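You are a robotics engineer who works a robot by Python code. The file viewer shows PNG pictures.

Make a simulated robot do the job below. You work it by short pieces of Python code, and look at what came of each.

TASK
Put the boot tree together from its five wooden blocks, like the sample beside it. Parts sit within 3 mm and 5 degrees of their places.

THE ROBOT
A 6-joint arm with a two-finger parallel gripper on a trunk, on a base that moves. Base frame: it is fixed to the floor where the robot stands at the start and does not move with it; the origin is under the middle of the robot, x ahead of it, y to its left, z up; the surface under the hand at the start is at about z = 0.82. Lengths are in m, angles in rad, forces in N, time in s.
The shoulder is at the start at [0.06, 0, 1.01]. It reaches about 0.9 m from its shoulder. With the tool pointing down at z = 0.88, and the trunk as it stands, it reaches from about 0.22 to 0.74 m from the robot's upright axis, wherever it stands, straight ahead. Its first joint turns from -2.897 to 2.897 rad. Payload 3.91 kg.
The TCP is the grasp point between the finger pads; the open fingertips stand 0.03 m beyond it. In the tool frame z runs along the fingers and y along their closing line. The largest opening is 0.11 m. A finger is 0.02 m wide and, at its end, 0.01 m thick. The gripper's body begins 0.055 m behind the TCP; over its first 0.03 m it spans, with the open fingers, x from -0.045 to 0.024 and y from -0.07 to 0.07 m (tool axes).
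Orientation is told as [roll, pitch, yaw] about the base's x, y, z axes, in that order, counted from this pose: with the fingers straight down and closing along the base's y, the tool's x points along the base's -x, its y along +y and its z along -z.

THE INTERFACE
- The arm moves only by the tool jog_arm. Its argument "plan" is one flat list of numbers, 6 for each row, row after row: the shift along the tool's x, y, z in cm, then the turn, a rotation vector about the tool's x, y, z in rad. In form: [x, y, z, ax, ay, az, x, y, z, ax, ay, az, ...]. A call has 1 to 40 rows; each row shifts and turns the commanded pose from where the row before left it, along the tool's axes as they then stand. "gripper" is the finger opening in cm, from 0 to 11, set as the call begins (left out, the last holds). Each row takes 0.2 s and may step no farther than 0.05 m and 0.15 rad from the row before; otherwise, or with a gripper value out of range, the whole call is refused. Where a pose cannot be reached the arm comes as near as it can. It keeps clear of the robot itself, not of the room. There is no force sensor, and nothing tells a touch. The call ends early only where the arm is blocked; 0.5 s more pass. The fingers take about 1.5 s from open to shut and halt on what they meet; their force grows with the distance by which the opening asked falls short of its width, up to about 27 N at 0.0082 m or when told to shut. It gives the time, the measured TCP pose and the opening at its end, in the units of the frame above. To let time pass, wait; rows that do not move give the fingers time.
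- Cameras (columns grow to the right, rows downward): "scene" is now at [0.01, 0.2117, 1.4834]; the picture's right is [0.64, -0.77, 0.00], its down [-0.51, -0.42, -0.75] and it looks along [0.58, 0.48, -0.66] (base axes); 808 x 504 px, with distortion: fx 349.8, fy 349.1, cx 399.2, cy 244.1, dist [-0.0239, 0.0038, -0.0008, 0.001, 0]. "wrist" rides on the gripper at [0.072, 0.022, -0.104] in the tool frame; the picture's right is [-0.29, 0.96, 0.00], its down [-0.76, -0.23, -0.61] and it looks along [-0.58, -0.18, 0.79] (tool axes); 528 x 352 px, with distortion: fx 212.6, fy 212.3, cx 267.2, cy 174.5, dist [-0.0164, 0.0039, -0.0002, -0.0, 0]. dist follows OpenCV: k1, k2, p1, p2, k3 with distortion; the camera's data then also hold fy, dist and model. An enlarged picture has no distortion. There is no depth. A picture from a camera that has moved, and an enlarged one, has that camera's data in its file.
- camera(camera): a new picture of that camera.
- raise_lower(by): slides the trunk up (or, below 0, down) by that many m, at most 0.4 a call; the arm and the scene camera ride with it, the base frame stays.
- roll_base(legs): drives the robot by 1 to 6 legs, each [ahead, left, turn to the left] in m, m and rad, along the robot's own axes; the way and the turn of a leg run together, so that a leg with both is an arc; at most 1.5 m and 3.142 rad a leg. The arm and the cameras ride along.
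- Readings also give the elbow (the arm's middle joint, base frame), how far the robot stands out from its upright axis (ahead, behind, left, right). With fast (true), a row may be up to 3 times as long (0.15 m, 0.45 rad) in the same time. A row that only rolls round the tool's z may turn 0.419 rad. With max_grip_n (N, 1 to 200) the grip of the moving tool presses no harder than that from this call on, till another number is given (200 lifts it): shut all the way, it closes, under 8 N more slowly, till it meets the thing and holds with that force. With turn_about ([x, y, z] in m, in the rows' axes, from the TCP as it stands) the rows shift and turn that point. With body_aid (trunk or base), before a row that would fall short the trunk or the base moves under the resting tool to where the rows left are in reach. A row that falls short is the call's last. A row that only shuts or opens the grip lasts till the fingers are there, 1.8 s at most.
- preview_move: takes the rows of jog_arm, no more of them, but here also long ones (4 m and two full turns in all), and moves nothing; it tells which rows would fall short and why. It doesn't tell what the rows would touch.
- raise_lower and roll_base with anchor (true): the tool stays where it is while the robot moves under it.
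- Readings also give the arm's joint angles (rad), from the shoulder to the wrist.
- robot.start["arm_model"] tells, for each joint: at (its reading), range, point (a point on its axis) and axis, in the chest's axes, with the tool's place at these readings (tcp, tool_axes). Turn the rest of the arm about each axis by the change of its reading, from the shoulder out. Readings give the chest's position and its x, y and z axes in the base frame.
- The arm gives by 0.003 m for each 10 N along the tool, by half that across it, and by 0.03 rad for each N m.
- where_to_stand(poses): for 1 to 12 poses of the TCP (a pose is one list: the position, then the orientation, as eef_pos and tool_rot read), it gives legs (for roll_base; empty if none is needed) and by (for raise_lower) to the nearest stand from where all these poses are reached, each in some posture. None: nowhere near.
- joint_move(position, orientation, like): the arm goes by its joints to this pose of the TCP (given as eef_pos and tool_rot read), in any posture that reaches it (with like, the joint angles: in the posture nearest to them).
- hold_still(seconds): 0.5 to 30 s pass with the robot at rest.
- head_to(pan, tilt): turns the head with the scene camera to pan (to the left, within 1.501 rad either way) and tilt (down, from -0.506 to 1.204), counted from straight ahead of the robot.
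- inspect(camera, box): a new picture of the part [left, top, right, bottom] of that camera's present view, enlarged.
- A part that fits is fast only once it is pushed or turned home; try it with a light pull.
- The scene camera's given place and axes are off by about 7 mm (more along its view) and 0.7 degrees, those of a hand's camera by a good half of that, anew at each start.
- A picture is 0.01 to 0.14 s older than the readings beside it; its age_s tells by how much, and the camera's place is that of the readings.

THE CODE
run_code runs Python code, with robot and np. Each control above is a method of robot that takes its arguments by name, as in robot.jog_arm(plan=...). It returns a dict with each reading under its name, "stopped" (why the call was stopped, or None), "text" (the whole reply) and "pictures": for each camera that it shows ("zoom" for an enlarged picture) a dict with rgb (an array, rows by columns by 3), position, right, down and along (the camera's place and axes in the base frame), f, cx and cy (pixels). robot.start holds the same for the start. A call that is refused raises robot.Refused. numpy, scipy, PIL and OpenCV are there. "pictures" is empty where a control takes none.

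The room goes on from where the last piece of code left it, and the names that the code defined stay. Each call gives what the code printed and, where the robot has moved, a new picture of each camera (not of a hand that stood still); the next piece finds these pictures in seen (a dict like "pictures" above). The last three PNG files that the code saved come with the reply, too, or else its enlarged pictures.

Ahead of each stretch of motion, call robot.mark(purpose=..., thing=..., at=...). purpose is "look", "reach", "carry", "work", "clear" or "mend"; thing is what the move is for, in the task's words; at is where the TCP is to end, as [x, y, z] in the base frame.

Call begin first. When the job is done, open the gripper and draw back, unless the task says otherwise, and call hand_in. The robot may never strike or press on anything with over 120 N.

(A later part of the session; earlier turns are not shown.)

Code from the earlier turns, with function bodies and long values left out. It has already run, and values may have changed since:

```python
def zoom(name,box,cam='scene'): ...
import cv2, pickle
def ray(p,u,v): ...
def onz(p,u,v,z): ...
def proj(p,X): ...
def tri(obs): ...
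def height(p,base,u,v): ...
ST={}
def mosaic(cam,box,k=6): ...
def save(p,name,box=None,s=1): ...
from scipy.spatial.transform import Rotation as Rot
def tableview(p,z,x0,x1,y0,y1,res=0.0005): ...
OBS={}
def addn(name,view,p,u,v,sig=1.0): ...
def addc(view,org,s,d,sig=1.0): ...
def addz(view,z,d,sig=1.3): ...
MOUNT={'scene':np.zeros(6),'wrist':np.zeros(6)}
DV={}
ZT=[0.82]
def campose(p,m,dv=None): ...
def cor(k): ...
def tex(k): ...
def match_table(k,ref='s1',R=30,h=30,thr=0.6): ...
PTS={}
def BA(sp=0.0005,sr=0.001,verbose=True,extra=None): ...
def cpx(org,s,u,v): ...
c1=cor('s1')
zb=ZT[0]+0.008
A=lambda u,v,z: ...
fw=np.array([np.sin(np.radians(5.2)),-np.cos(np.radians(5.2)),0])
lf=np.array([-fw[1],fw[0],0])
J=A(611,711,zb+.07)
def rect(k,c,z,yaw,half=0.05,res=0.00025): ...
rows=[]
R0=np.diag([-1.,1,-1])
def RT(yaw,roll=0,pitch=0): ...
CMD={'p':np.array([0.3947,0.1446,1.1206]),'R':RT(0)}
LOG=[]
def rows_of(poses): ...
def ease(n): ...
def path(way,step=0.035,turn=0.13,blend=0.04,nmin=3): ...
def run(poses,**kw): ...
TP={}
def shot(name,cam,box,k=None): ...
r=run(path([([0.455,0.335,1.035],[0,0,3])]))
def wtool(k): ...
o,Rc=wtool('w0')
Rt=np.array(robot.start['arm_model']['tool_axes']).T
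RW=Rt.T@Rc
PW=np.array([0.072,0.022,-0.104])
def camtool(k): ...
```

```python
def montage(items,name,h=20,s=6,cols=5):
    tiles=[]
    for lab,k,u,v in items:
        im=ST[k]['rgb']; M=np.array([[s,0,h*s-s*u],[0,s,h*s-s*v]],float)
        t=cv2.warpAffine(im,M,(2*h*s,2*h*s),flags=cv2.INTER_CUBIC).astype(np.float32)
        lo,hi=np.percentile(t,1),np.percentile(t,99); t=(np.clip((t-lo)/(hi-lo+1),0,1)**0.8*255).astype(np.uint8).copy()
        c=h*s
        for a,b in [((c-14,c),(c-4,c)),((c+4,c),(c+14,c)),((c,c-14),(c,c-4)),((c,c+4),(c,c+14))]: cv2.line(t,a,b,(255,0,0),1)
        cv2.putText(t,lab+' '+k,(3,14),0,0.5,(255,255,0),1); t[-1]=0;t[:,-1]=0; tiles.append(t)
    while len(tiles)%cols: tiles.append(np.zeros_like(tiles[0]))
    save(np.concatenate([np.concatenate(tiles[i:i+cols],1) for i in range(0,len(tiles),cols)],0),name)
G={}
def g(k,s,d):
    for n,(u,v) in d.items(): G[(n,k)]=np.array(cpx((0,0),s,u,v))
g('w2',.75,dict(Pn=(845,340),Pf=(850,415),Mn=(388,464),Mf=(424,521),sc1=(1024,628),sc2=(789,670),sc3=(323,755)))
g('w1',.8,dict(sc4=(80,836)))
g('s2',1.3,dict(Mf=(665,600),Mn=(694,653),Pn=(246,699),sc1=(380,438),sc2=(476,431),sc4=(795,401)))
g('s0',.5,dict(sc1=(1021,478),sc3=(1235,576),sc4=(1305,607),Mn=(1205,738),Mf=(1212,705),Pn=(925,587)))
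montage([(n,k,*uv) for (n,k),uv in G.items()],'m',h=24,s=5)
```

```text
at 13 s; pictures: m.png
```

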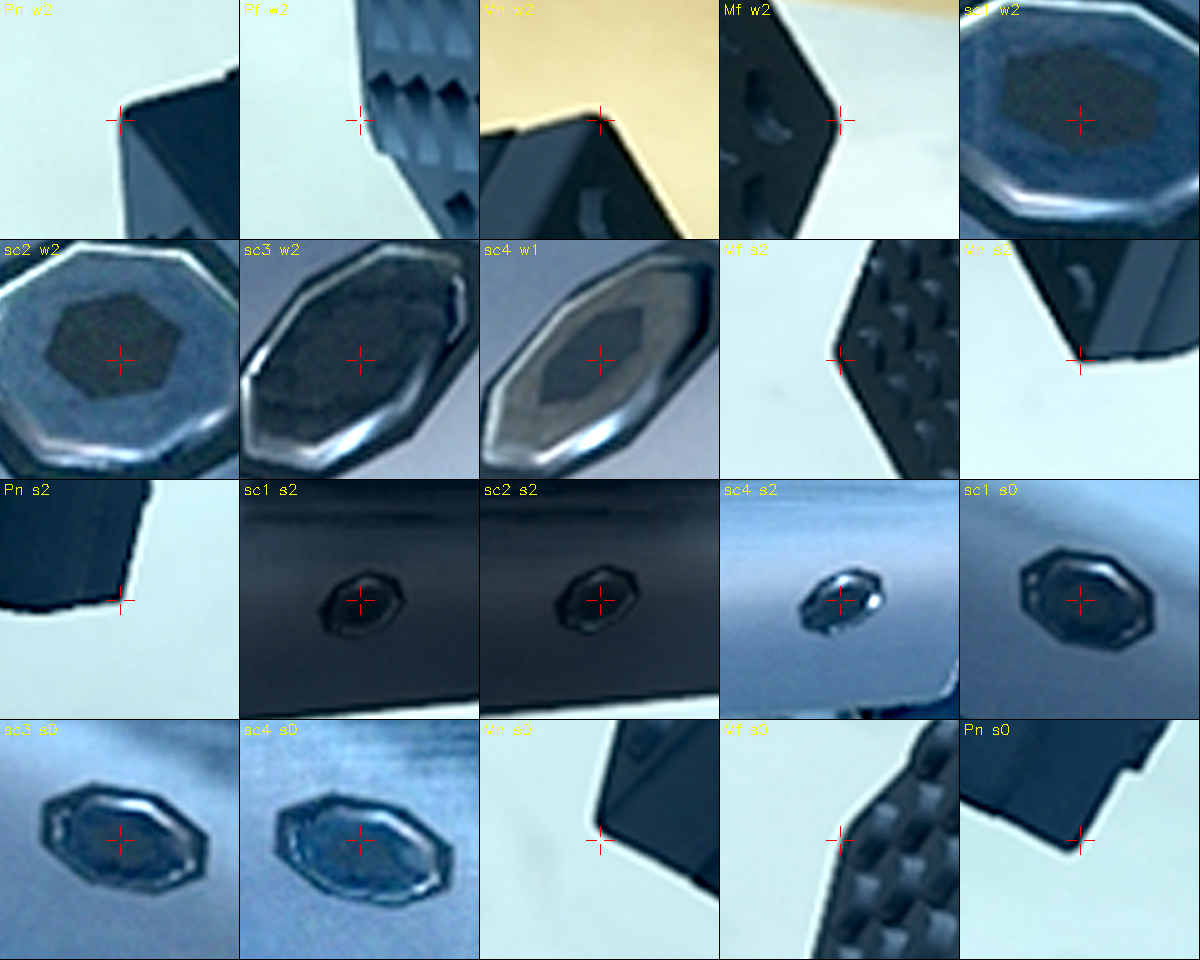

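```python
for key,d in {('Pn','w2'):(0,-8),('Pf','w2'):(10,3),('Mn','w2'):(4,-6),('sc1','w2'):(0,-20),('sc2','w2'):(-7,-14),('sc3','w2'):(-8,-5),('sc4','w1'):(-8,-4),('Mf','s2'):(-5,0),('sc1','s2'):(3,5),('sc2','s2'):(-3,0),('sc4','s2'):(2,0),('sc1','s0'):(7,0),('sc3','s0'):(4,0),('sc4','s0'):(4,10),('Mn','s0'):(-3,-14),('Mf','s0'):(2,0),('Pn','s0'):(-5,12)}.items(): G[key]=G[key]+np.array(d)/5
PAIR={'s0':'w0','s1':'w1','s2':'w2'}
GP=np.array([0.01,0.055,0.03,0.024,-0.062,0.043,0.025])
def toolpts(gp):
    hx,hy,tz,sx,sz,y1,y2=gp
    return dict(Pn=(hx,hy,tz),Pf=(-hx,hy,tz),Mn=(hx,-hy,tz),Mf=(-hx,-hy,tz),sc1=(sx,y1,sz),sc2=(sx,y2,sz),sc3=(sx,-y2,sz),sc4=(sx,-y1,sz))
def toolpose(k,dv=None):
    o,R=campose(ST[k],np.zeros(6),DV.get(k) if dv is None else dv); R=R@RW.T; return o-R@PW,R
NG=len(GP)
def BA(sp=0.0006,sr=0.001,srs=0.0005,verbose=True):
    global GP
    names=[n for n in OBS if len(OBS[n])>=2]; views=sorted({v for n in names for v in OBS[n]})
    for n in names:
        if n not in PTS:
            ob=[(cor(v),x*ST[v]['f']+ST[v]['cx'],y*ST[v]['f']+ST[v]['cy']) for v,(x,y,s) in OBS[n].items()]
            PTS[n]=onz(*ob[0],ZT[0]) if n.startswith('T_') else tri(ob)[0]
    rows=[(i,views.index(v),x,y,s) for i,n in enumerate(names) for v,(x,y,s) in OBS[n].items()]
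    I=np.array([r[0] for r in rows]);V=np.array([r[1] for r in rows]);M=np.array([r[2:] for r in rows])
    isT=np.array([n.startswith('T_') for n in names]); nv=len(views); og=13+6*nv; off=og+NG
    x0=np.concatenate([MOUNT['scene'],MOUNT['wrist'],ZT]+[DV.get(v,np.zeros(6)) for v in views]+[GP]+[PTS[n] for n in names])
    sg=np.array([[sp]*3+[sr]*3 if ST[v]['cam']=='wrist' else [0.0004]*3+[srs]*3 for v in views])
    def res(x):
        P=x[off:].reshape(-1,3); dv=x[13:og].reshape(-1,6)
        cs=[campose(ST[v],x[:6] if ST[v]['cam']=='scene' else x[6:12],dv[i]) for i,v in enumerate(views)]
        O=np.array([c[0] for c in cs]);Rr=np.array([c[1] for c in cs])
        c=np.einsum('ni,nij->nj',P[I]-O[V],Rr[V]); e=(c[:,:2]/c[:,2:]-M[:,:2])/M[:,2:]
        n=np.linalg.norm(e,axis=1,keepdims=True); e=e*np.sqrt(8*np.log1p(n*n/8)+1e-12)/np.maximum(n,1e-6)
        gp=x[og:off]; tp=toolpts(gp); ge=[]; tps={}
        for (nm,k),uv in G.items():
            w=PAIR.get(k,k)
            if w not in tps: tps[w]=toolpose(w,dv[views.index(w)])
            p,R=tps[w]; o,Rc=cs[views.index(k)]; c=(p+R@np.array(tp[nm])-o)@Rc
            ge.append((c[:2]/c[2]*ST[k]['f']+[ST[k]['cx'],ST[k]['cy']]-uv)/(2.0 if k[0]=='w' else 1.2))
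        res.ge=ge
        return np.concatenate([e.ravel(),(P[isT,2]-x[12])/1e-4,x[:3]/.005,x[3:6]/.008,x[6:9]/.003,x[9:12]/.005,(dv/sg).ravel(),np.ravel(ge),(gp[:3]-[.01,.055,.03])/[.001,.0005,.0007]])
    x=x0.copy(); lam=1e-4
    for it in range(20):
        r0=res(x); J=np.zeros((len(r0),len(x)))
        for j in range(off):
            d=x.copy(); d[j]+=1e-7; J[:,j]=(res(d)-r0)/1e-7
        for a in range(3):
            d=x.copy(); d[off+a::3]+=1e-7; col=(res(d)-r0)/1e-7
            for q in range(2): J[2*np.arange(len(I))+q,off+3*I+a]=col[2*np.arange(len(I))+q]
            ti=np.where(isT)[0]; J[2*len(I)+np.arange(len(ti)),off+3*ti+a]=col[2*len(I)+np.arange(len(ti))]
        H=J.T@J; g_=J.T@r0
        while True:
            dx=-np.linalg.solve(H+lam*np.diag(np.diag(H))*1e-3,g_)
            if (res(x+dx)**2).sum()<=(r0**2).sum() or lam>1e6: break
            lam*=10
        x=x+dx; lam/=10
        if np.abs(dx).max()<5e-6: break
    C=np.sqrt(np.diag(np.linalg.inv(H)))
    MOUNT['scene'],MOUNT['wrist']=x[:6].copy(),x[6:12].copy(); ZT[0]=x[12]; GP=x[og:off].copy()
    for i,v in enumerate(views): DV[v]=x[13+6*i:19+6*i].copy()
    for i,n in enumerate(names): PTS[n]=x[off+3*i:off+3*i+3].copy()
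    e=res(x)[:2*len(I)].reshape(-1,2)
    if verbose:
        print('scene',x[:6],C[:6]);print('wrist',x[6:12],C[6:12]);print('zt',round(x[12],4),round(C[12],4),'it',it,'GP',GP)
        for i,v in enumerate(views): print(v,DV[v],'rms',np.sqrt((e[V==i]**2).mean()).round(2),(V==i).sum())
        for j in np.where(np.linalg.norm(e,axis=1)>2.5)[0]: print('big',names[I[j]],views[V[j]],e[j])
        print('tool',[(k,v.round(1)) for k,v in zip(G,res.ge) if np.abs(v).max()>1.5])
match_table('s2',R=8)
addc('s2',(0,0),1.3,dict(fTn=(361,831),fTf=(297,690),fBn=(324,975),fdBn=(256,944),fdTn=(296,793),ftnr=(374,765),ftnf=(433,757)))
addc('w2z',(0,0),2,{})
for n,(u,v) in dict(fTn=(513,390),fTf=(665,801),fdBn=(662,232),fdTn=(680,492),fdTf=(727,640),ftnr=(475,604),ftnf=(326,649),fA=(167,612),fL=(140,524)).items(): addn(n,'w2',ST['w2z'],*cpx((0,0),2,u,v),1.5)
OBS['fBn'].pop('w2')
BA()
for n in ['hFL','hFR','fTn','fTf','fdBn','fdTn','fdTf','ftnr','ftnf','cTL','cTR','sTn','sTf']: print(n,PTS[n])
```

```text
s2 matches 46 [-0.0003 -0.      0.    ]
scene [-0.0084 -0.0004 -0.007   0.0115  0.0001 -0.0089] [0.0009 0.0007 0.0015 0.0005 0.0011 0.001 ]
wrist [ 0.0011 -0.0019  0.0008 -0.0017 -0.0011 -0.0038] [0.0002 0.0004 0.0007 0.0007 0.001  0.0011]
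zt 0.8193 0.0011 it 2 GP [ 0.0094  0.0558  0.03    0.0232 -0.064   0.046   0.0252]
s0 [0.0001 0.     0.0001 0.     0.0002 0.0001] rms 0.28 217
s1 [ 0.      0.     -0.      0.0001 -0.     -0.    ] rms 0.2 243
s2 [-0.0002  0.0001 -0.0001 -0.0002 -0.0001  0.    ] rms 0.19 53
w0 [-0.0001 -0.0001  0.0001 -0.0007 -0.0002 -0.0013] rms 0.14 134
w1 [-0.0001  0.0008 -0.0007 -0.0002 -0.0008 -0.0001] rms 0.19 135
w2 [ 0.0002 -0.0011  0.0005 -0.0006  0.001   0.0015] rms 0.24 132
tool []
hFL [0.5459 0.5837 0.8982]
hFR [0.5519 0.5293 0.8985]
fTn [0.4934 0.328  0.889 ]
fTf [0.5477 0.3329 0.8892]
fdBn [0.5072 0.3442 0.8207]
fdTn [0.5091 0.3428 0.8884]
fdTf [0.5283 0.3444 0.8891]
ftnr [0.5168 0.318  0.8895]
ftnf [0.5184 0.3003 0.8895]
cTL [0.5303 0.7062 0.9783]
cTR [0.5222 0.648  0.9777]
sTn [0.5929 0.5138 0.9791]
sTf [0.6496 0.5315 0.9788]
at 13 s; pictures: none, as the robot has not moved
```

```python
robot.mark(purpose='reach',thing='heel block',at=[0.521,0.5534,0.888])
r=run(path([([0.5205,0.553,0.995],[0,0,6.3]),([0.521,0.5534,0.955],[0,0,6.3])],blend=0.05),gripper=8)
shot('w3','wrist',[130,0,528,260]); save(ST['w3'],'w3',s=0.85)
p,R=camtool('w3'); print((p-CMD['p'])*1e3,Rot.from_matrix(R@CMD['R'].T).as_rotvec())
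```

```text
t 15.9 cmd [0.521  0.5534 0.955 ] err mm [-0.8 -0.2 -0.1] rot err [-0.0036  0.0056  0.0021] gap 0.0801 trunk [-0.45, 0.14] [-0.293, 0.618, 0.0, 1.372, -0.002, 1.157, 0.182]
[-1.0725 -1.8068 -0.2591] [-0.0025  0.0025  0.0002]
at 16 s; pictures: scene, wrist, w3.png
```

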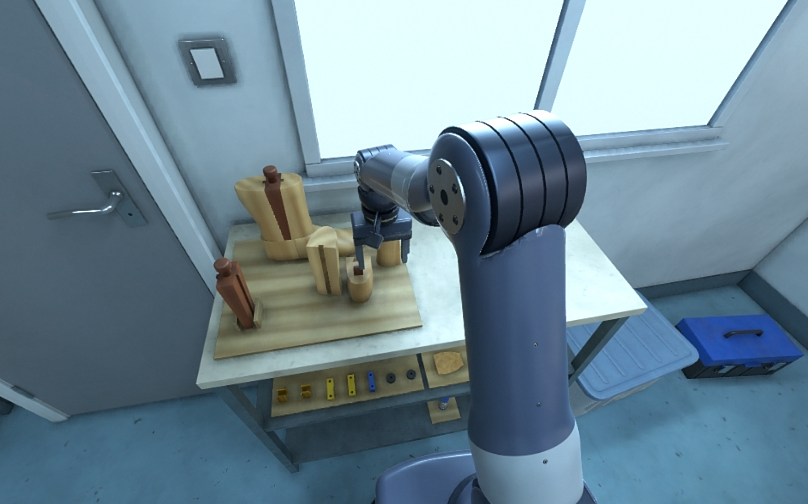

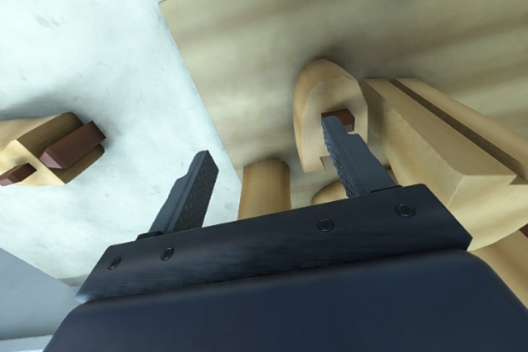

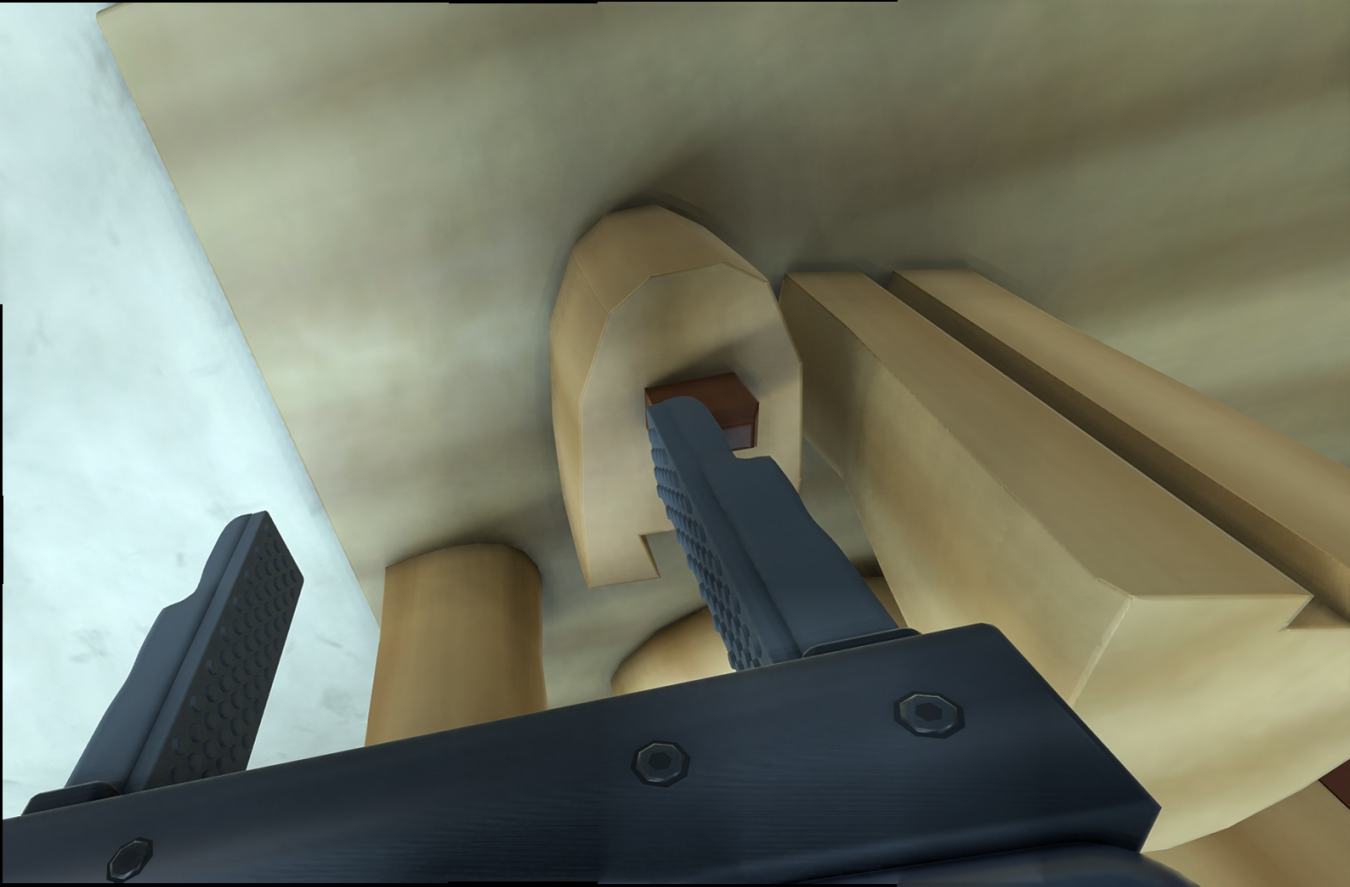

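```python
shot('s3','scene',[200,155,450,365]); PAIR['s3']='w3'
save(ST['s3'],'s3',s=0.9)
shot('w3b','wrist',[0,60,200,260]); save(ST['w3b'],'w3b')
print(ST['s3']['rgb'].shape)
def warp_to(k,ref):
    a,b=ST[k],ST[ref]; s=b['f']/a['f']
    return cv2.warpAffine(a['rgb'],np.array([[s,0,b['cx']-s*a['cx']],[0,s,b['cy']-s*a['cy']]]),b['rgb'].shape[1::-1])
d=np.abs(warp_to('s1','s3').astype(int)-ST['s3']['rgb']).max(2)
save(np.clip(d*4,0,255).astype(np.uint8),'diff',s=0.7)
```

```text
(1266, 1498, 3)
at 16 s; pictures: s3.png, w3b.png, diff.png
```

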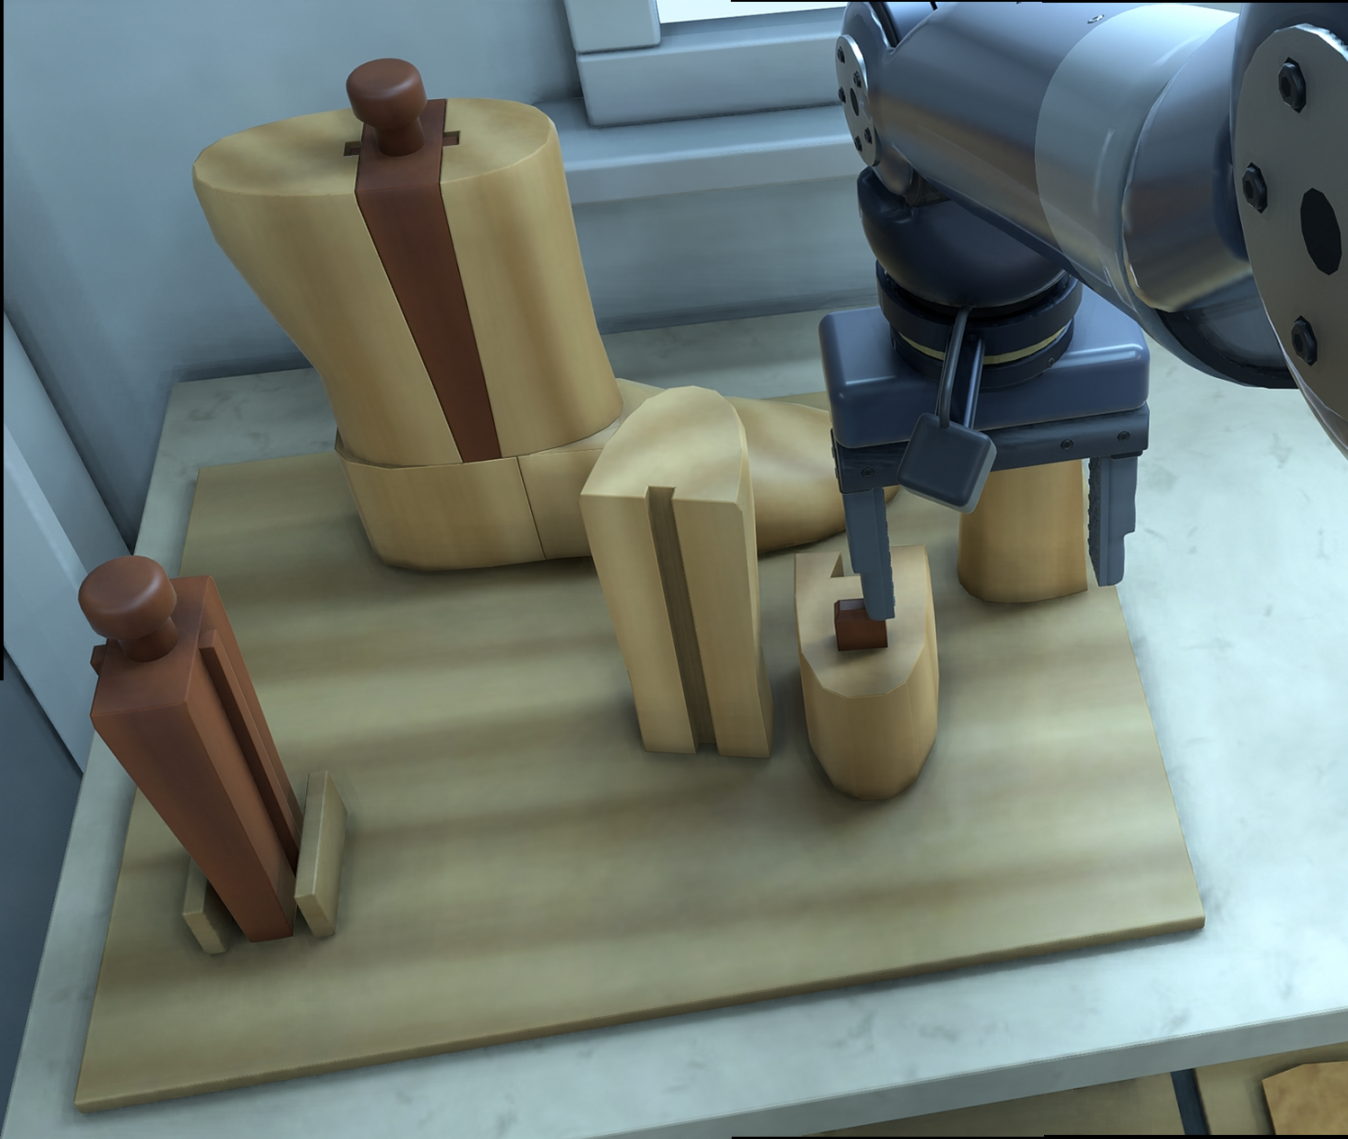

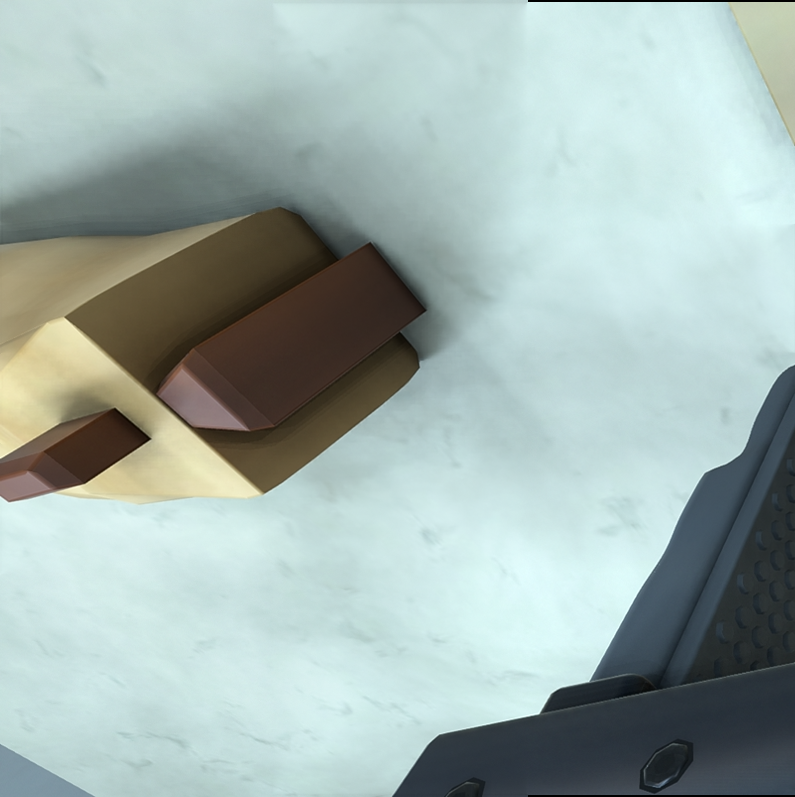

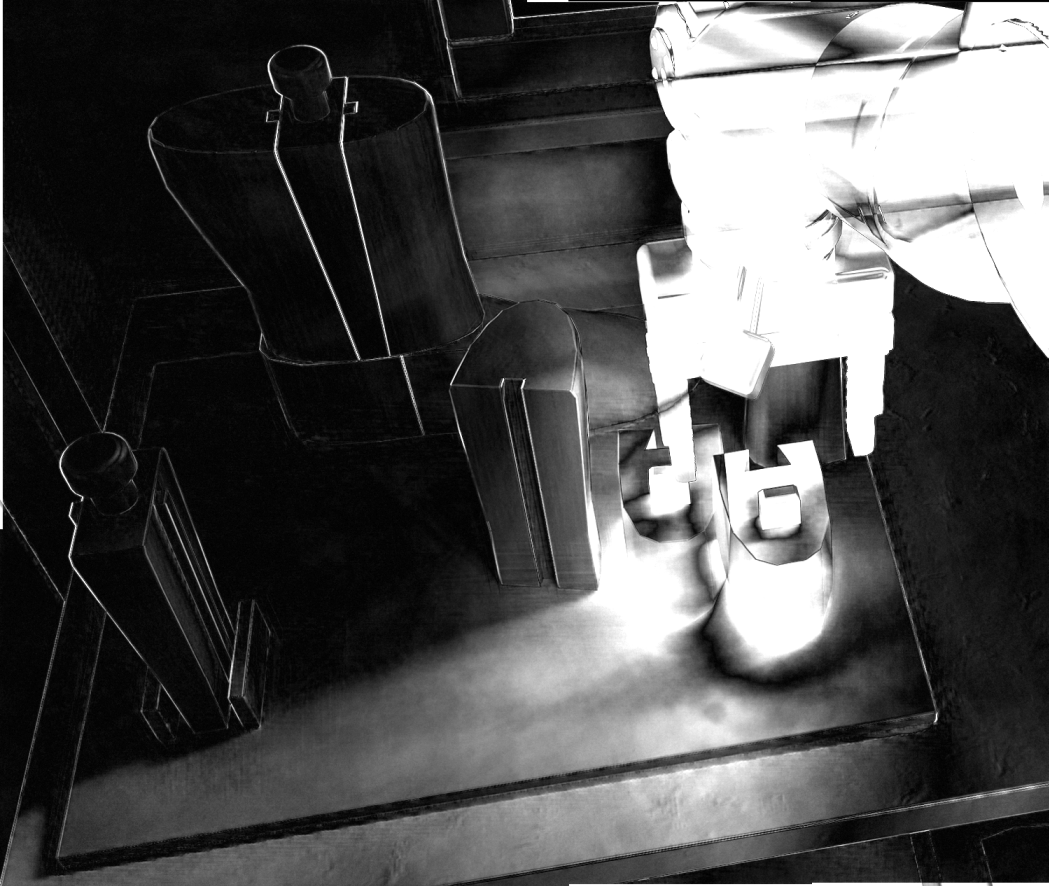

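```python
addc('s3',(0,0),.9,dict(HFL=(795,554),HFR=(924,546),HtL=(838,651),HtR=(887,647),H0R=(880,694),H0L=(846,696),H1R=(906,683),H1L=(820,686),H2R=(927,648),H2L=(804,653),HBL=(831,577),
   cTL=(581,494),cTR=(737,502),cBL=(645,750),cBR=(769,757),cgBL=(696,752),cgBR=(719,754),cgL=(645,497),cgR=(673,499),sBn=(1086,590),kTnL=(91,713),kTnR=(186,707),kTfR=(211,576),kBnL=(249,942),kBnR=(291,936),mTnL=(356,191),mTnR=(440,183),mTfR=(446,99),mBnL=(463,462)),1.2)
addc('w3',(0,0),.85,dict(HFR=(589,586),HSR=(660,577),HBR=(640,535),HtR=(645,388),HtL=(734,372),H0R=(651,276),H0L=(722,263),H1R=(609,314),H1L=(767,281),H2R=(581,402),H2L=(802,364),cBR=(787,273),cgBR=(863,273),cgBL=(895,271),cTR=(1131,596),cgR=(1312,595),cgbR=(1285,629),sBn=(386,568)),2)
for n,(u,v) in dict(fTn=(66,318),fTf=(263,494),fdBn=(372,242),fdTn=(177,366),fdTf=(247,430),ftnr=(115,408)).items(): addn(n,'w3',ST['w3b'],u,v,2)
# the two wrist mosaics share one pose: match the table on the left one
keep=ST['w3']; ST['w3']=ST['w3b']; match_table('w3',R=12); ST['w3']=keep
for (n,uv) in dict(sc1=(867,472),sc3=(1067,444),sc4=(1124,436)).items(): G[(n,'s3')]=np.array(cpx((0,0),.9,*uv))
BA()
for n in PTS:
    if n[0] in 'Hcf': print(n,PTS[n])
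def fit2d(model,pts):
    A=np.array(model,float); B=np.array(pts)[:,:2]; a,b=A-A.mean(0),B-B.mean(0)
    th=np.arctan2((a[:,0]*b[:,1]-a[:,1]*b[:,0]).sum(),(a*b).sum()); R=np.array([[np.cos(th),-np.sin(th)],[np.sin(th),np.cos(th)]])
    t=B.mean(0)-R@A.mean(0); return t,np.degrees(th),np.abs(A@R.T+t-B).max()
mid=lambda a,b:(PTS[a]+PTS[b])/2
F=onz(cor('s3'),*cpx((0,0),.9,795,554),PTS['HFR'][2]); print(F)
for a in [(F+PTS['HFR'])/2,mid('HtL','HtR'),mid('H2L','H2R'),mid('H1L','H1R'),mid('H0L','H0R')]: print(a)
```

```text
w3 matches 69 [-0.0003 -0.0023  0.    ]
scene [-0.0076 -0.0004 -0.0057  0.0114  0.0002 -0.0088] [0.0007 0.0007 0.0011 0.0005 0.0009 0.0009]
wrist [ 0.0011 -0.0018  0.0011 -0.0014 -0.0011 -0.0039] [0.0001 0.0004 0.0007 0.0006 0.0008 0.0009]
zt 0.8201 0.0009 it 9 GP [ 0.0094  0.0557  0.0299  0.0231 -0.0639  0.0459  0.0251]
s0 [-0.0001 -0.0001  0.0001  0.0001  0.0003  0.0001] rms 0.3 217
s1 [ 0.0002 -0.     -0.      0.     -0.     -0.    ] rms 0.22 245
s2 [-0.0001  0.0001 -0.0001 -0.0003 -0.0001 -0.    ] rms 0.19 53
s3 [-0.     -0.     -0.     -0.     -0.0001 -0.    ] rms 0.77 27
w0 [-0.0001  0.      0.     -0.0007 -0.0003 -0.0014] rms 0.14 134
w1 [-0.0002  0.001  -0.0007 -0.0001 -0.0009 -0.0003] rms 0.2 135
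w2 [ 0.     -0.0014  0.0007 -0.0006  0.0009  0.0013] rms 0.24 132
w3 [ 0.0002  0.0004 -0.0001 -0.0001  0.0003  0.0006] rms 0.32 91
big kTnR s3 [-0.0374 -3.2458]
tool []
cTL [0.5298 0.7048 0.9789]
cTR [0.521  0.6466 0.9786]
cgL [0.5267 0.6809 0.9784]
cgbL [0.534  0.6805 0.9775]
cgbR [0.5307 0.6698 0.9791]
cgR [0.5246 0.6706 0.9788]
cBL [0.5235 0.7041 0.8281]
cBR [0.5145 0.6508 0.8291]
cgBL [0.5195 0.6823 0.8293]
cgBR [0.5179 0.6724 0.8293]
fTn [0.4932 0.3276 0.8895]
fTf [0.5474 0.3325 0.8895]
fBn [0.492  0.327  0.8239]
fdBn [0.5072 0.3438 0.8209]
fdTn [0.5087 0.3424 0.8893]
fdTf [0.5282 0.344  0.8892]
ftnr [0.5166 0.3177 0.8899]
ftnf [0.518  0.3    0.8901]
fA [0.5093 0.2844 0.8903]
fL [0.5012 0.2833 0.8842]
HFR [0.5707 0.5794 0.895 ]
HtL [0.5131 0.6158 0.8982]
HtR [0.5135 0.596  0.8981]
H0R [0.4896 0.5985 0.8977]
H0L [0.4892 0.6124 0.8987]
H1R [0.4962 0.5891 0.8959]
H1L [0.4947 0.6221 0.8986]
H2R [0.5165 0.5811 0.8925]
H2L [0.5131 0.6299 0.8993]
[0.5707 0.6341 0.895 ]
[0.5707 0.6067 0.895 ]
[0.5133 0.6059 0.8981]
[0.5148 0.6055 0.8959]
[0.4954 0.6056 0.8973]
[0.4894 0.6054 0.8982]
at 16 s; pictures: none, as the robot has not moved
```

```python
c3=cor('s1'); b=PTS['htR']
print('tenon heights',[height(c3,b,*cpx((650,250),1.6,*uv))[2]-b[2] for uv in [(887,742),(879,721)]])
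robot.mark(purpose='reach',thing='heel block',at=[0.5184,0.606,0.931])
P=path([([0.5205,0.563,0.968],[0,0,22]),([0.5184,0.606,0.968],[0,0,91]),([0.5184,0.606,0.931],[0,0,91])],blend=0.015)
print(len(P)); print(robot.preview_move(plan=rows_of(P))['text'])
r=run(P,gripper=3.0)
shot('w4','wrist',[130,20,420,260]); save(ST['w4'],'w4')
shot('s4','scene',[300,200,430,320]); save(ST['s4'],'s4',s=1.3); PAIR['s4']='w4'
p,R=camtool('w4'); print((p-CMD['p'])*1e3,Rot.from_matrix(R@CMD['R'].T).as_rotvec())
```

```text
tenon heights [np.float64(0.018100962151198385), np.float64(0.025309811379758407)]
18
every row is in reach
t 20.0 cmd [0.5184 0.606  0.931 ] err mm [ 0.  -0.1  0.1] rot err [-0.0051  0.0049 -0.0033] gap 0.0305 trunk [-0.45, 0.14] [-0.396, 0.688, 0.0, 1.333, -0.002, 1.126, -1.185]
[ 0.0233 -0.5431  0.8923] [-0.0038  0.0064 -0.0061]
at 20 s; pictures: scene, wrist, w4.png, s4.png
```

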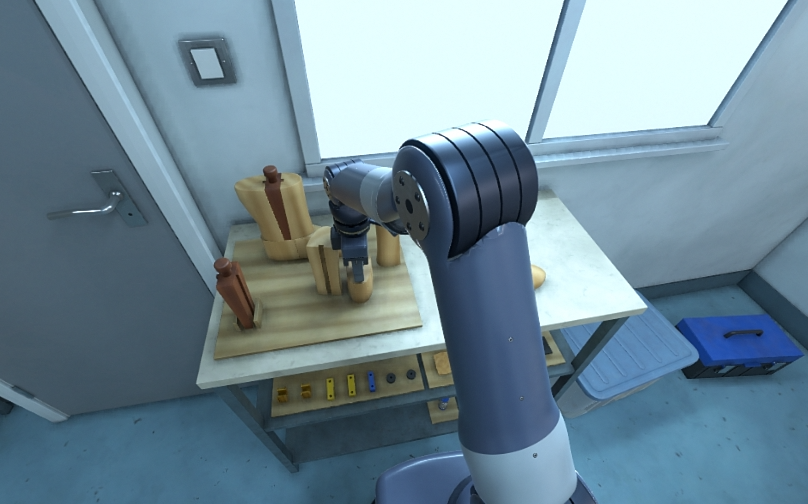

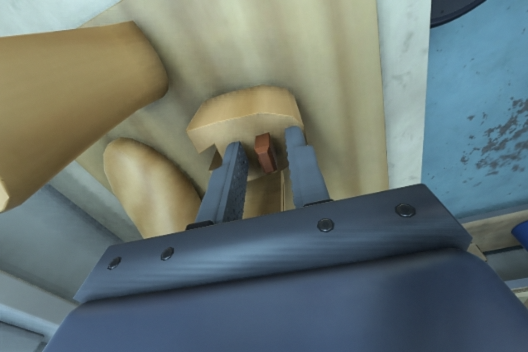

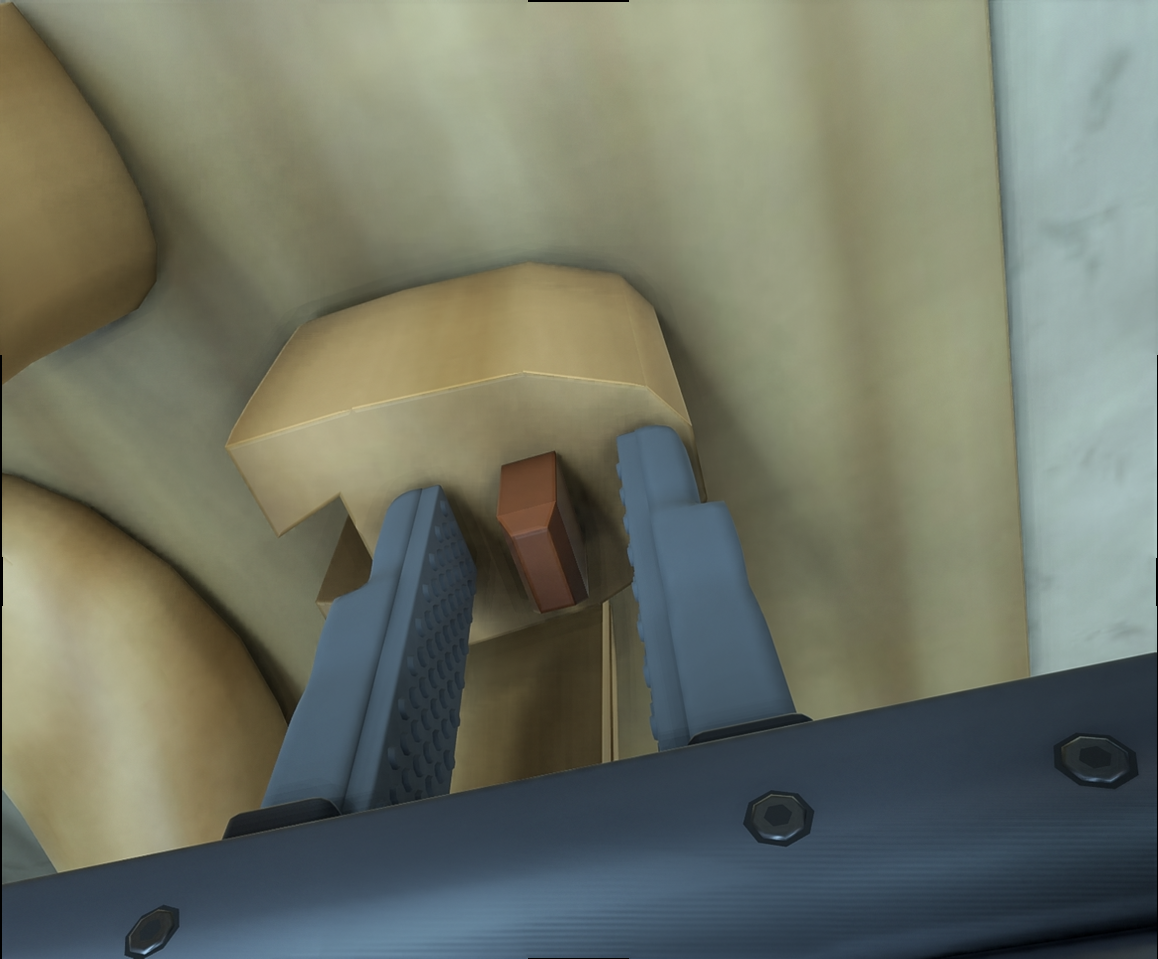

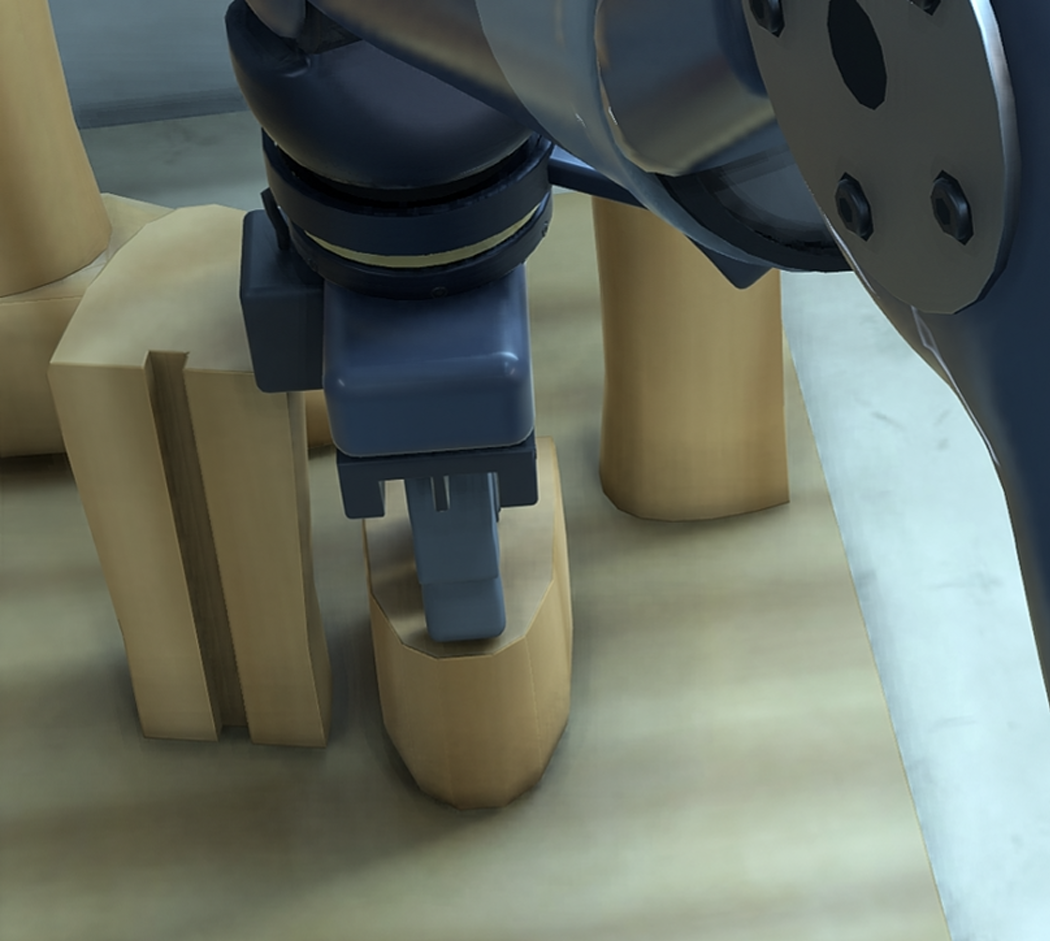

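```python
addc('w4',(0,0),1,dict(HFR=(226,446),HSR=(278,536),HBR=(340,492),HFL=(316,603),H2R=(525,371),H1R=(647,386),HtR=(555,451)),2)
addc('s4',(0,0),1.3,dict(H0R=(495,654),H0L=(441,658),H1R=(524,638),H1L=(404,643),H2R=(554,580),HFR=(553,438),cTL=(50,363),cBL=(143,737),cBR=(326,746),cgBL=(218,740),cgBR=(252,742),cgL=(143,367),sBn=(789,502)),1.2)
keep=ST['w4']; shot('w4b','wrist',[330,0,460,200]); shot('w4c','wrist',[0,0,180,220])
r=robot.jog_arm(plan=[0]*6,gripper=0); print(r['finger_gap'],r['stopped'])
if r['finger_gap']<0.013 and r['finger_gap']>0.005:
    robot.mark(purpose='carry',thing='heel block',at=[0.5158,0.3801,0.923])
    P=path([([0.517,0.603,1.012],[0,0,91]),([0.510,0.50,1.02],[0,0,45]),([0.5158,0.3801,1.016],[0,0,5.2]),([0.5158,0.3801,0.999],[0,0,5.2])],blend=0.045,step=0.03,turn=0.11)
    print(len(P)); r=run(P)
    shot('w5','wrist',[60,20,400,260]); save(ST['w5'],'w5')
    shot('s5','scene',[420,190,555,310]); save(ST['s5'],'s5',s=1.4); PAIR['s5']='w5'
    p,R=camtool('w5'); print((p-CMD['p'])*1e3,Rot.from_matrix(R@CMD['R'].T).as_rotvec())
```

```text
0.0096 None
23
t 25.5 cmd [0.5158 0.3801 0.999 ] err mm [-0.1 -0.5  1.2] rot err [-0.0014  0.0039  0.0022] gap 0.0095 trunk [-0.45, 0.14] [0.075, 0.504, 0.0, 1.4, 0.0, 1.241, -0.168]
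[-0.0743 -0.5481 -0.6467] [0.002  0.0027 0.0004]
at 26 s; pictures: scene, wrist, w5.png, s5.png
```

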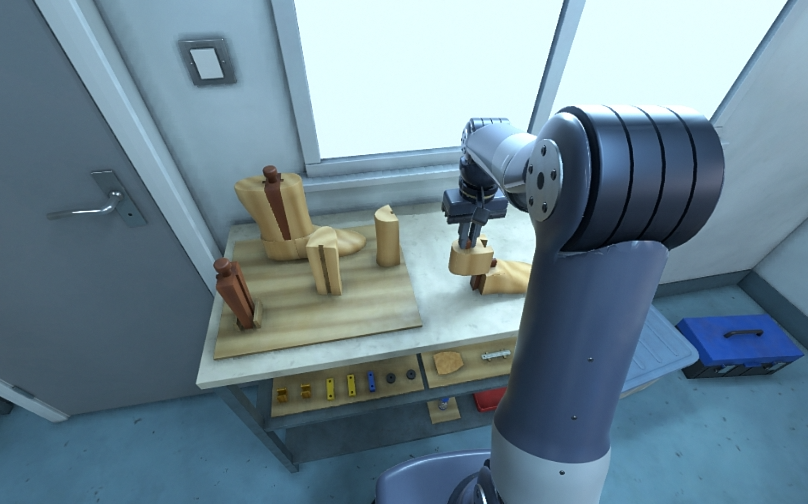

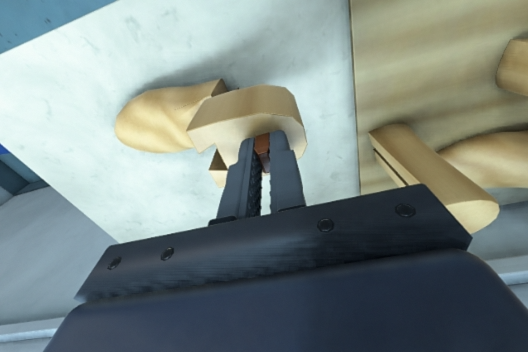

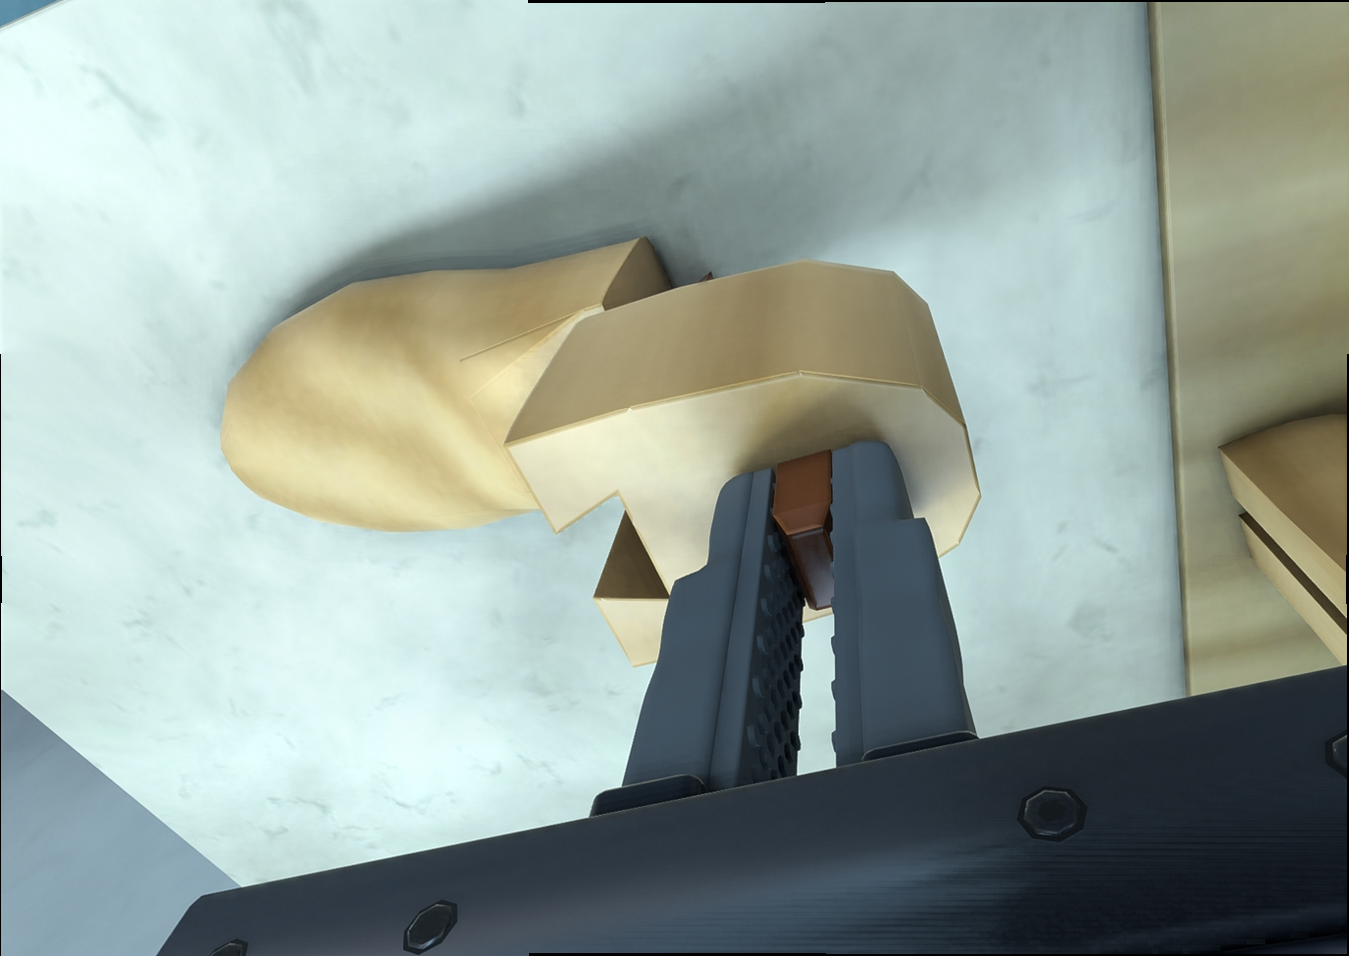

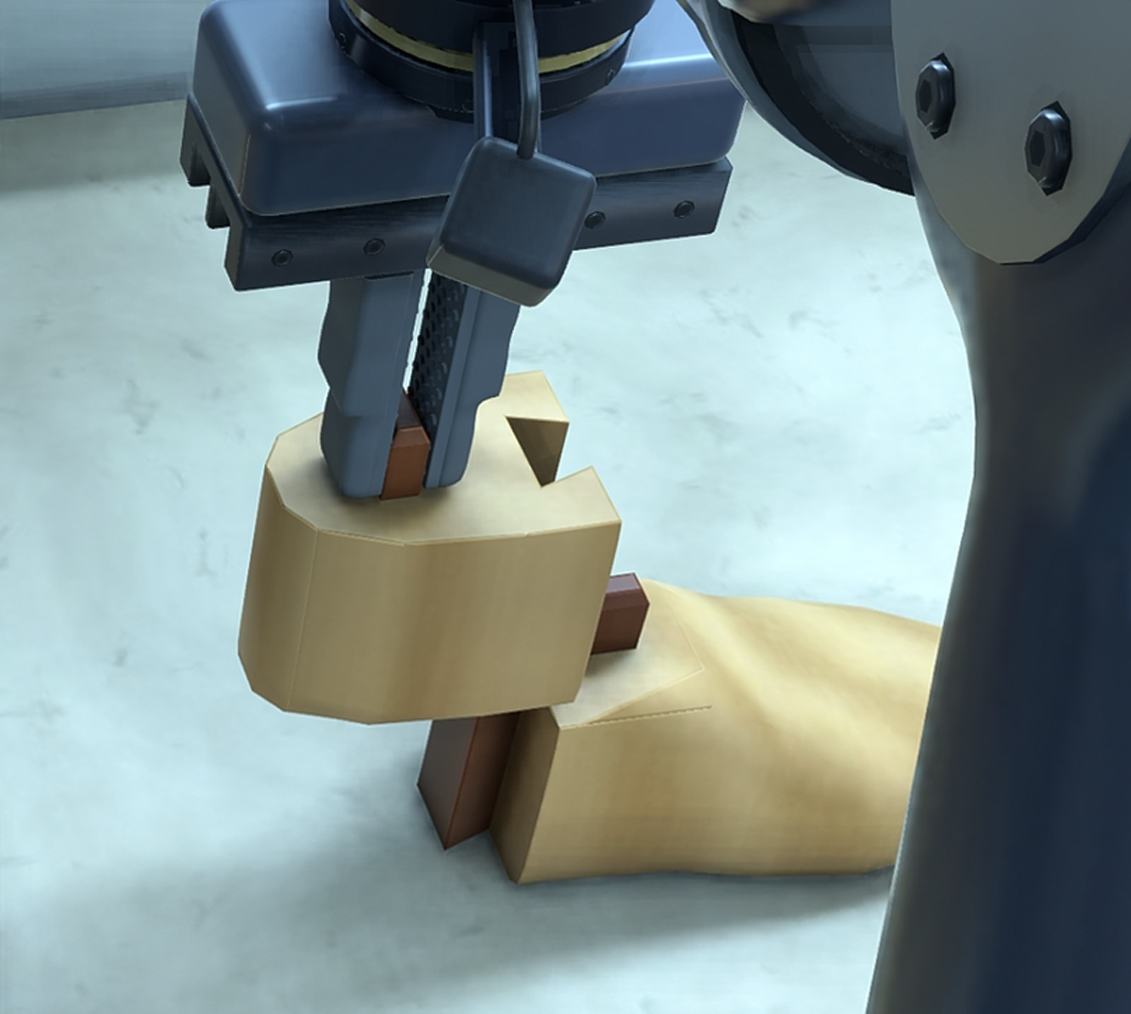

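```python
addc('s5',(0,0),1.4,dict(qFR=(621,521),qFL=(541,371),qSR=(593,467),qBR=(541,488),qSL=(569,422),q2R=(406,544),q1R=(317,529),q0R=(272,492),q0L=(265,467),q1L=(277,437),qtr=(381,499),qtf=(421,495),qFRb=(577,701),
  fTn=(559,729),fdBn=(444,849),fdBf=(417,786),ftnf=(637,648),fA=(704,671),fL=(711,707)),1.0)
addc('w5',(0,0),1,dict(qFR=(504,443),qSR=(557,532),qBR=(618,490),qSL=(594,598),qFL=(634,666),q2R=(801,371),q1R=(922,386),q0R=(966,425),q0L=(980,495),q1L=(960,543),qtf=(777,463),qtr=(831,450),qFRb=(577,321),
  fTn=(604,305),fdBn=(711,272),fL=(460,360),fA=(470,397),sBn=(1219,448)),1.5)
addn('fdBf','w3',ST['w3b'],426,310,2); addc('s1',(1620,560),2,dict(fdBf=(115,416)))
for (n,uv) in dict(sc1=(282,258),sc2=(374,246),sc3=(595,219),sc4=(685,209)).items(): G[(n,'s5')]=np.array(cpx((0,0),1.4,*uv))
for k in ['w5','s5']: match_table(k,R=10)
keep=ST['w4']; ST['w4']=ST['w4b']; match_table('w4',R=12); ST['w4']=keep
BA()
def footframe():
    o=mid('fTn','fTf'); l=PTS['fTf']-PTS['fTn']; l[2]=0; l/=np.linalg.norm(l); f=np.array([l[1],-l[0],0]); return o,np.stack([f,l,[0,0,1]],1)
FO,FR_=footframe(); print(FO,np.degrees(np.arctan2(FR_[1,0],FR_[0,0])))
inF=lambda X:((np.array(X)-FO)@FR_*1e3).round(1)
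for n in PTS:
    if n[0] in 'qf': print(n,inF(PTS[n]))
```

```text
w5 matches 84 [-0.0005  0.0021  0.    ]
s5 matches 48 [-0.0001  0.      0.    ]
w4 matches 0 None
scene [-0.0081 -0.0003 -0.0065  0.0115  0.0002 -0.009 ] [0.0006 0.0006 0.001  0.0004 0.0008 0.0008]
wrist [ 0.0011 -0.0019  0.0008 -0.0015 -0.0012 -0.0041] [0.0001 0.0004 0.0007 0.0006 0.0008 0.0009]
zt 0.8197 0.0009 it 15 GP [ 0.0094  0.0558  0.03    0.0231 -0.064   0.046   0.0252]
s0 [ 0.0001 -0.      0.0002  0.0001  0.0003  0.0001] rms 0.31 217
s1 [ 0.0001 -0.0001 -0.      0.0001 -0.     -0.    ] rms 0.22 248
s2 [-0.0001  0.0001 -0.0001 -0.0003 -0.0001 -0.0001] rms 0.2 53
s3 [-0.     -0.      0.     -0.0001 -0.0001  0.    ] rms 0.87 28
s4 [ 0.      0.0001 -0.0001  0.0001 -0.      0.    ] rms 0.52 13
s5 [-0.      0.0001  0.     -0.0001 -0.     -0.    ] rms 0.68 67
w0 [-0.0001 -0.0001 -0.0001 -0.0005 -0.0004 -0.0014] rms 0.14 134
w1 [-0.0001  0.0009 -0.0008 -0.     -0.0009 -0.0003] rms 0.2 135
w2 [ 0.0001 -0.0012  0.0005 -0.0004  0.0008  0.0014] rms 0.24 132
w3 [ 0.0004  0.0009 -0.0004  0.0002  0.0002  0.0007] rms 0.3 94
w4 [ 0.0001 -0.0006 -0.0003 -0.0002 -0.     -0.0001] rms 1.49 7
w5 [-0.0003 -0.0001  0.001  -0.0012  0.0003  0.0001] rms 0.27 102
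big kTnR s3 [-0.0837 -3.2033]
big HFL w4 [-2.748   4.6766]
big H0R s3 [2.5697 0.0222]
big H2R s3 [-1.5841 -2.5156]
big q0R s5 [3.6934 3.1434]
big T_62_112 s5 [-4.8421 -1.9097]
tool []
[0.5204 0.3303 0.8891] -84.89770294083465
fTn [ -0.  -27.2  -0.1]
fTf [-0.  27.2  0.1]
fBn [  0.6 -28.4 -65.7]
fdBn [-14.9 -11.8 -68.6]
fdTn [-13.3 -10.5  -0.2]
fdTf [-13.2   9.2  -0.2]
ftnr [12.  -4.8  0.4]
ftnf [29.8 -5.1  0.7]
fA [ 44.6 -15.2   0.7]
fL [ 44.9 -23.4  -5.2]
qFR [  0.6 -27.2  78.2]
qFL [ 1.  28.3 76.4]
qSR [ 1.2 -7.2 76.6]
qBR [-14.5 -12.7  77.7]
qSL [ 1.3  9.1 76.5]
q2R [-53.3 -24.8  77.8]
q1R [-72.4 -16.3  77.4]
q0R [-78.2  -7.9  79. ]
q0L [-78.1   8.2  75.5]
q1L [-72.6  17.   76.4]
qtr [-54.3  -9.5  77.8]
qtf [-44.2  -9.7  77.6]
qFRb [  3.1 -27.8  11.1]
fdBf [-15.1  11.5 -68.7]
at 26 s; pictures: none, as the robot has not moved
```

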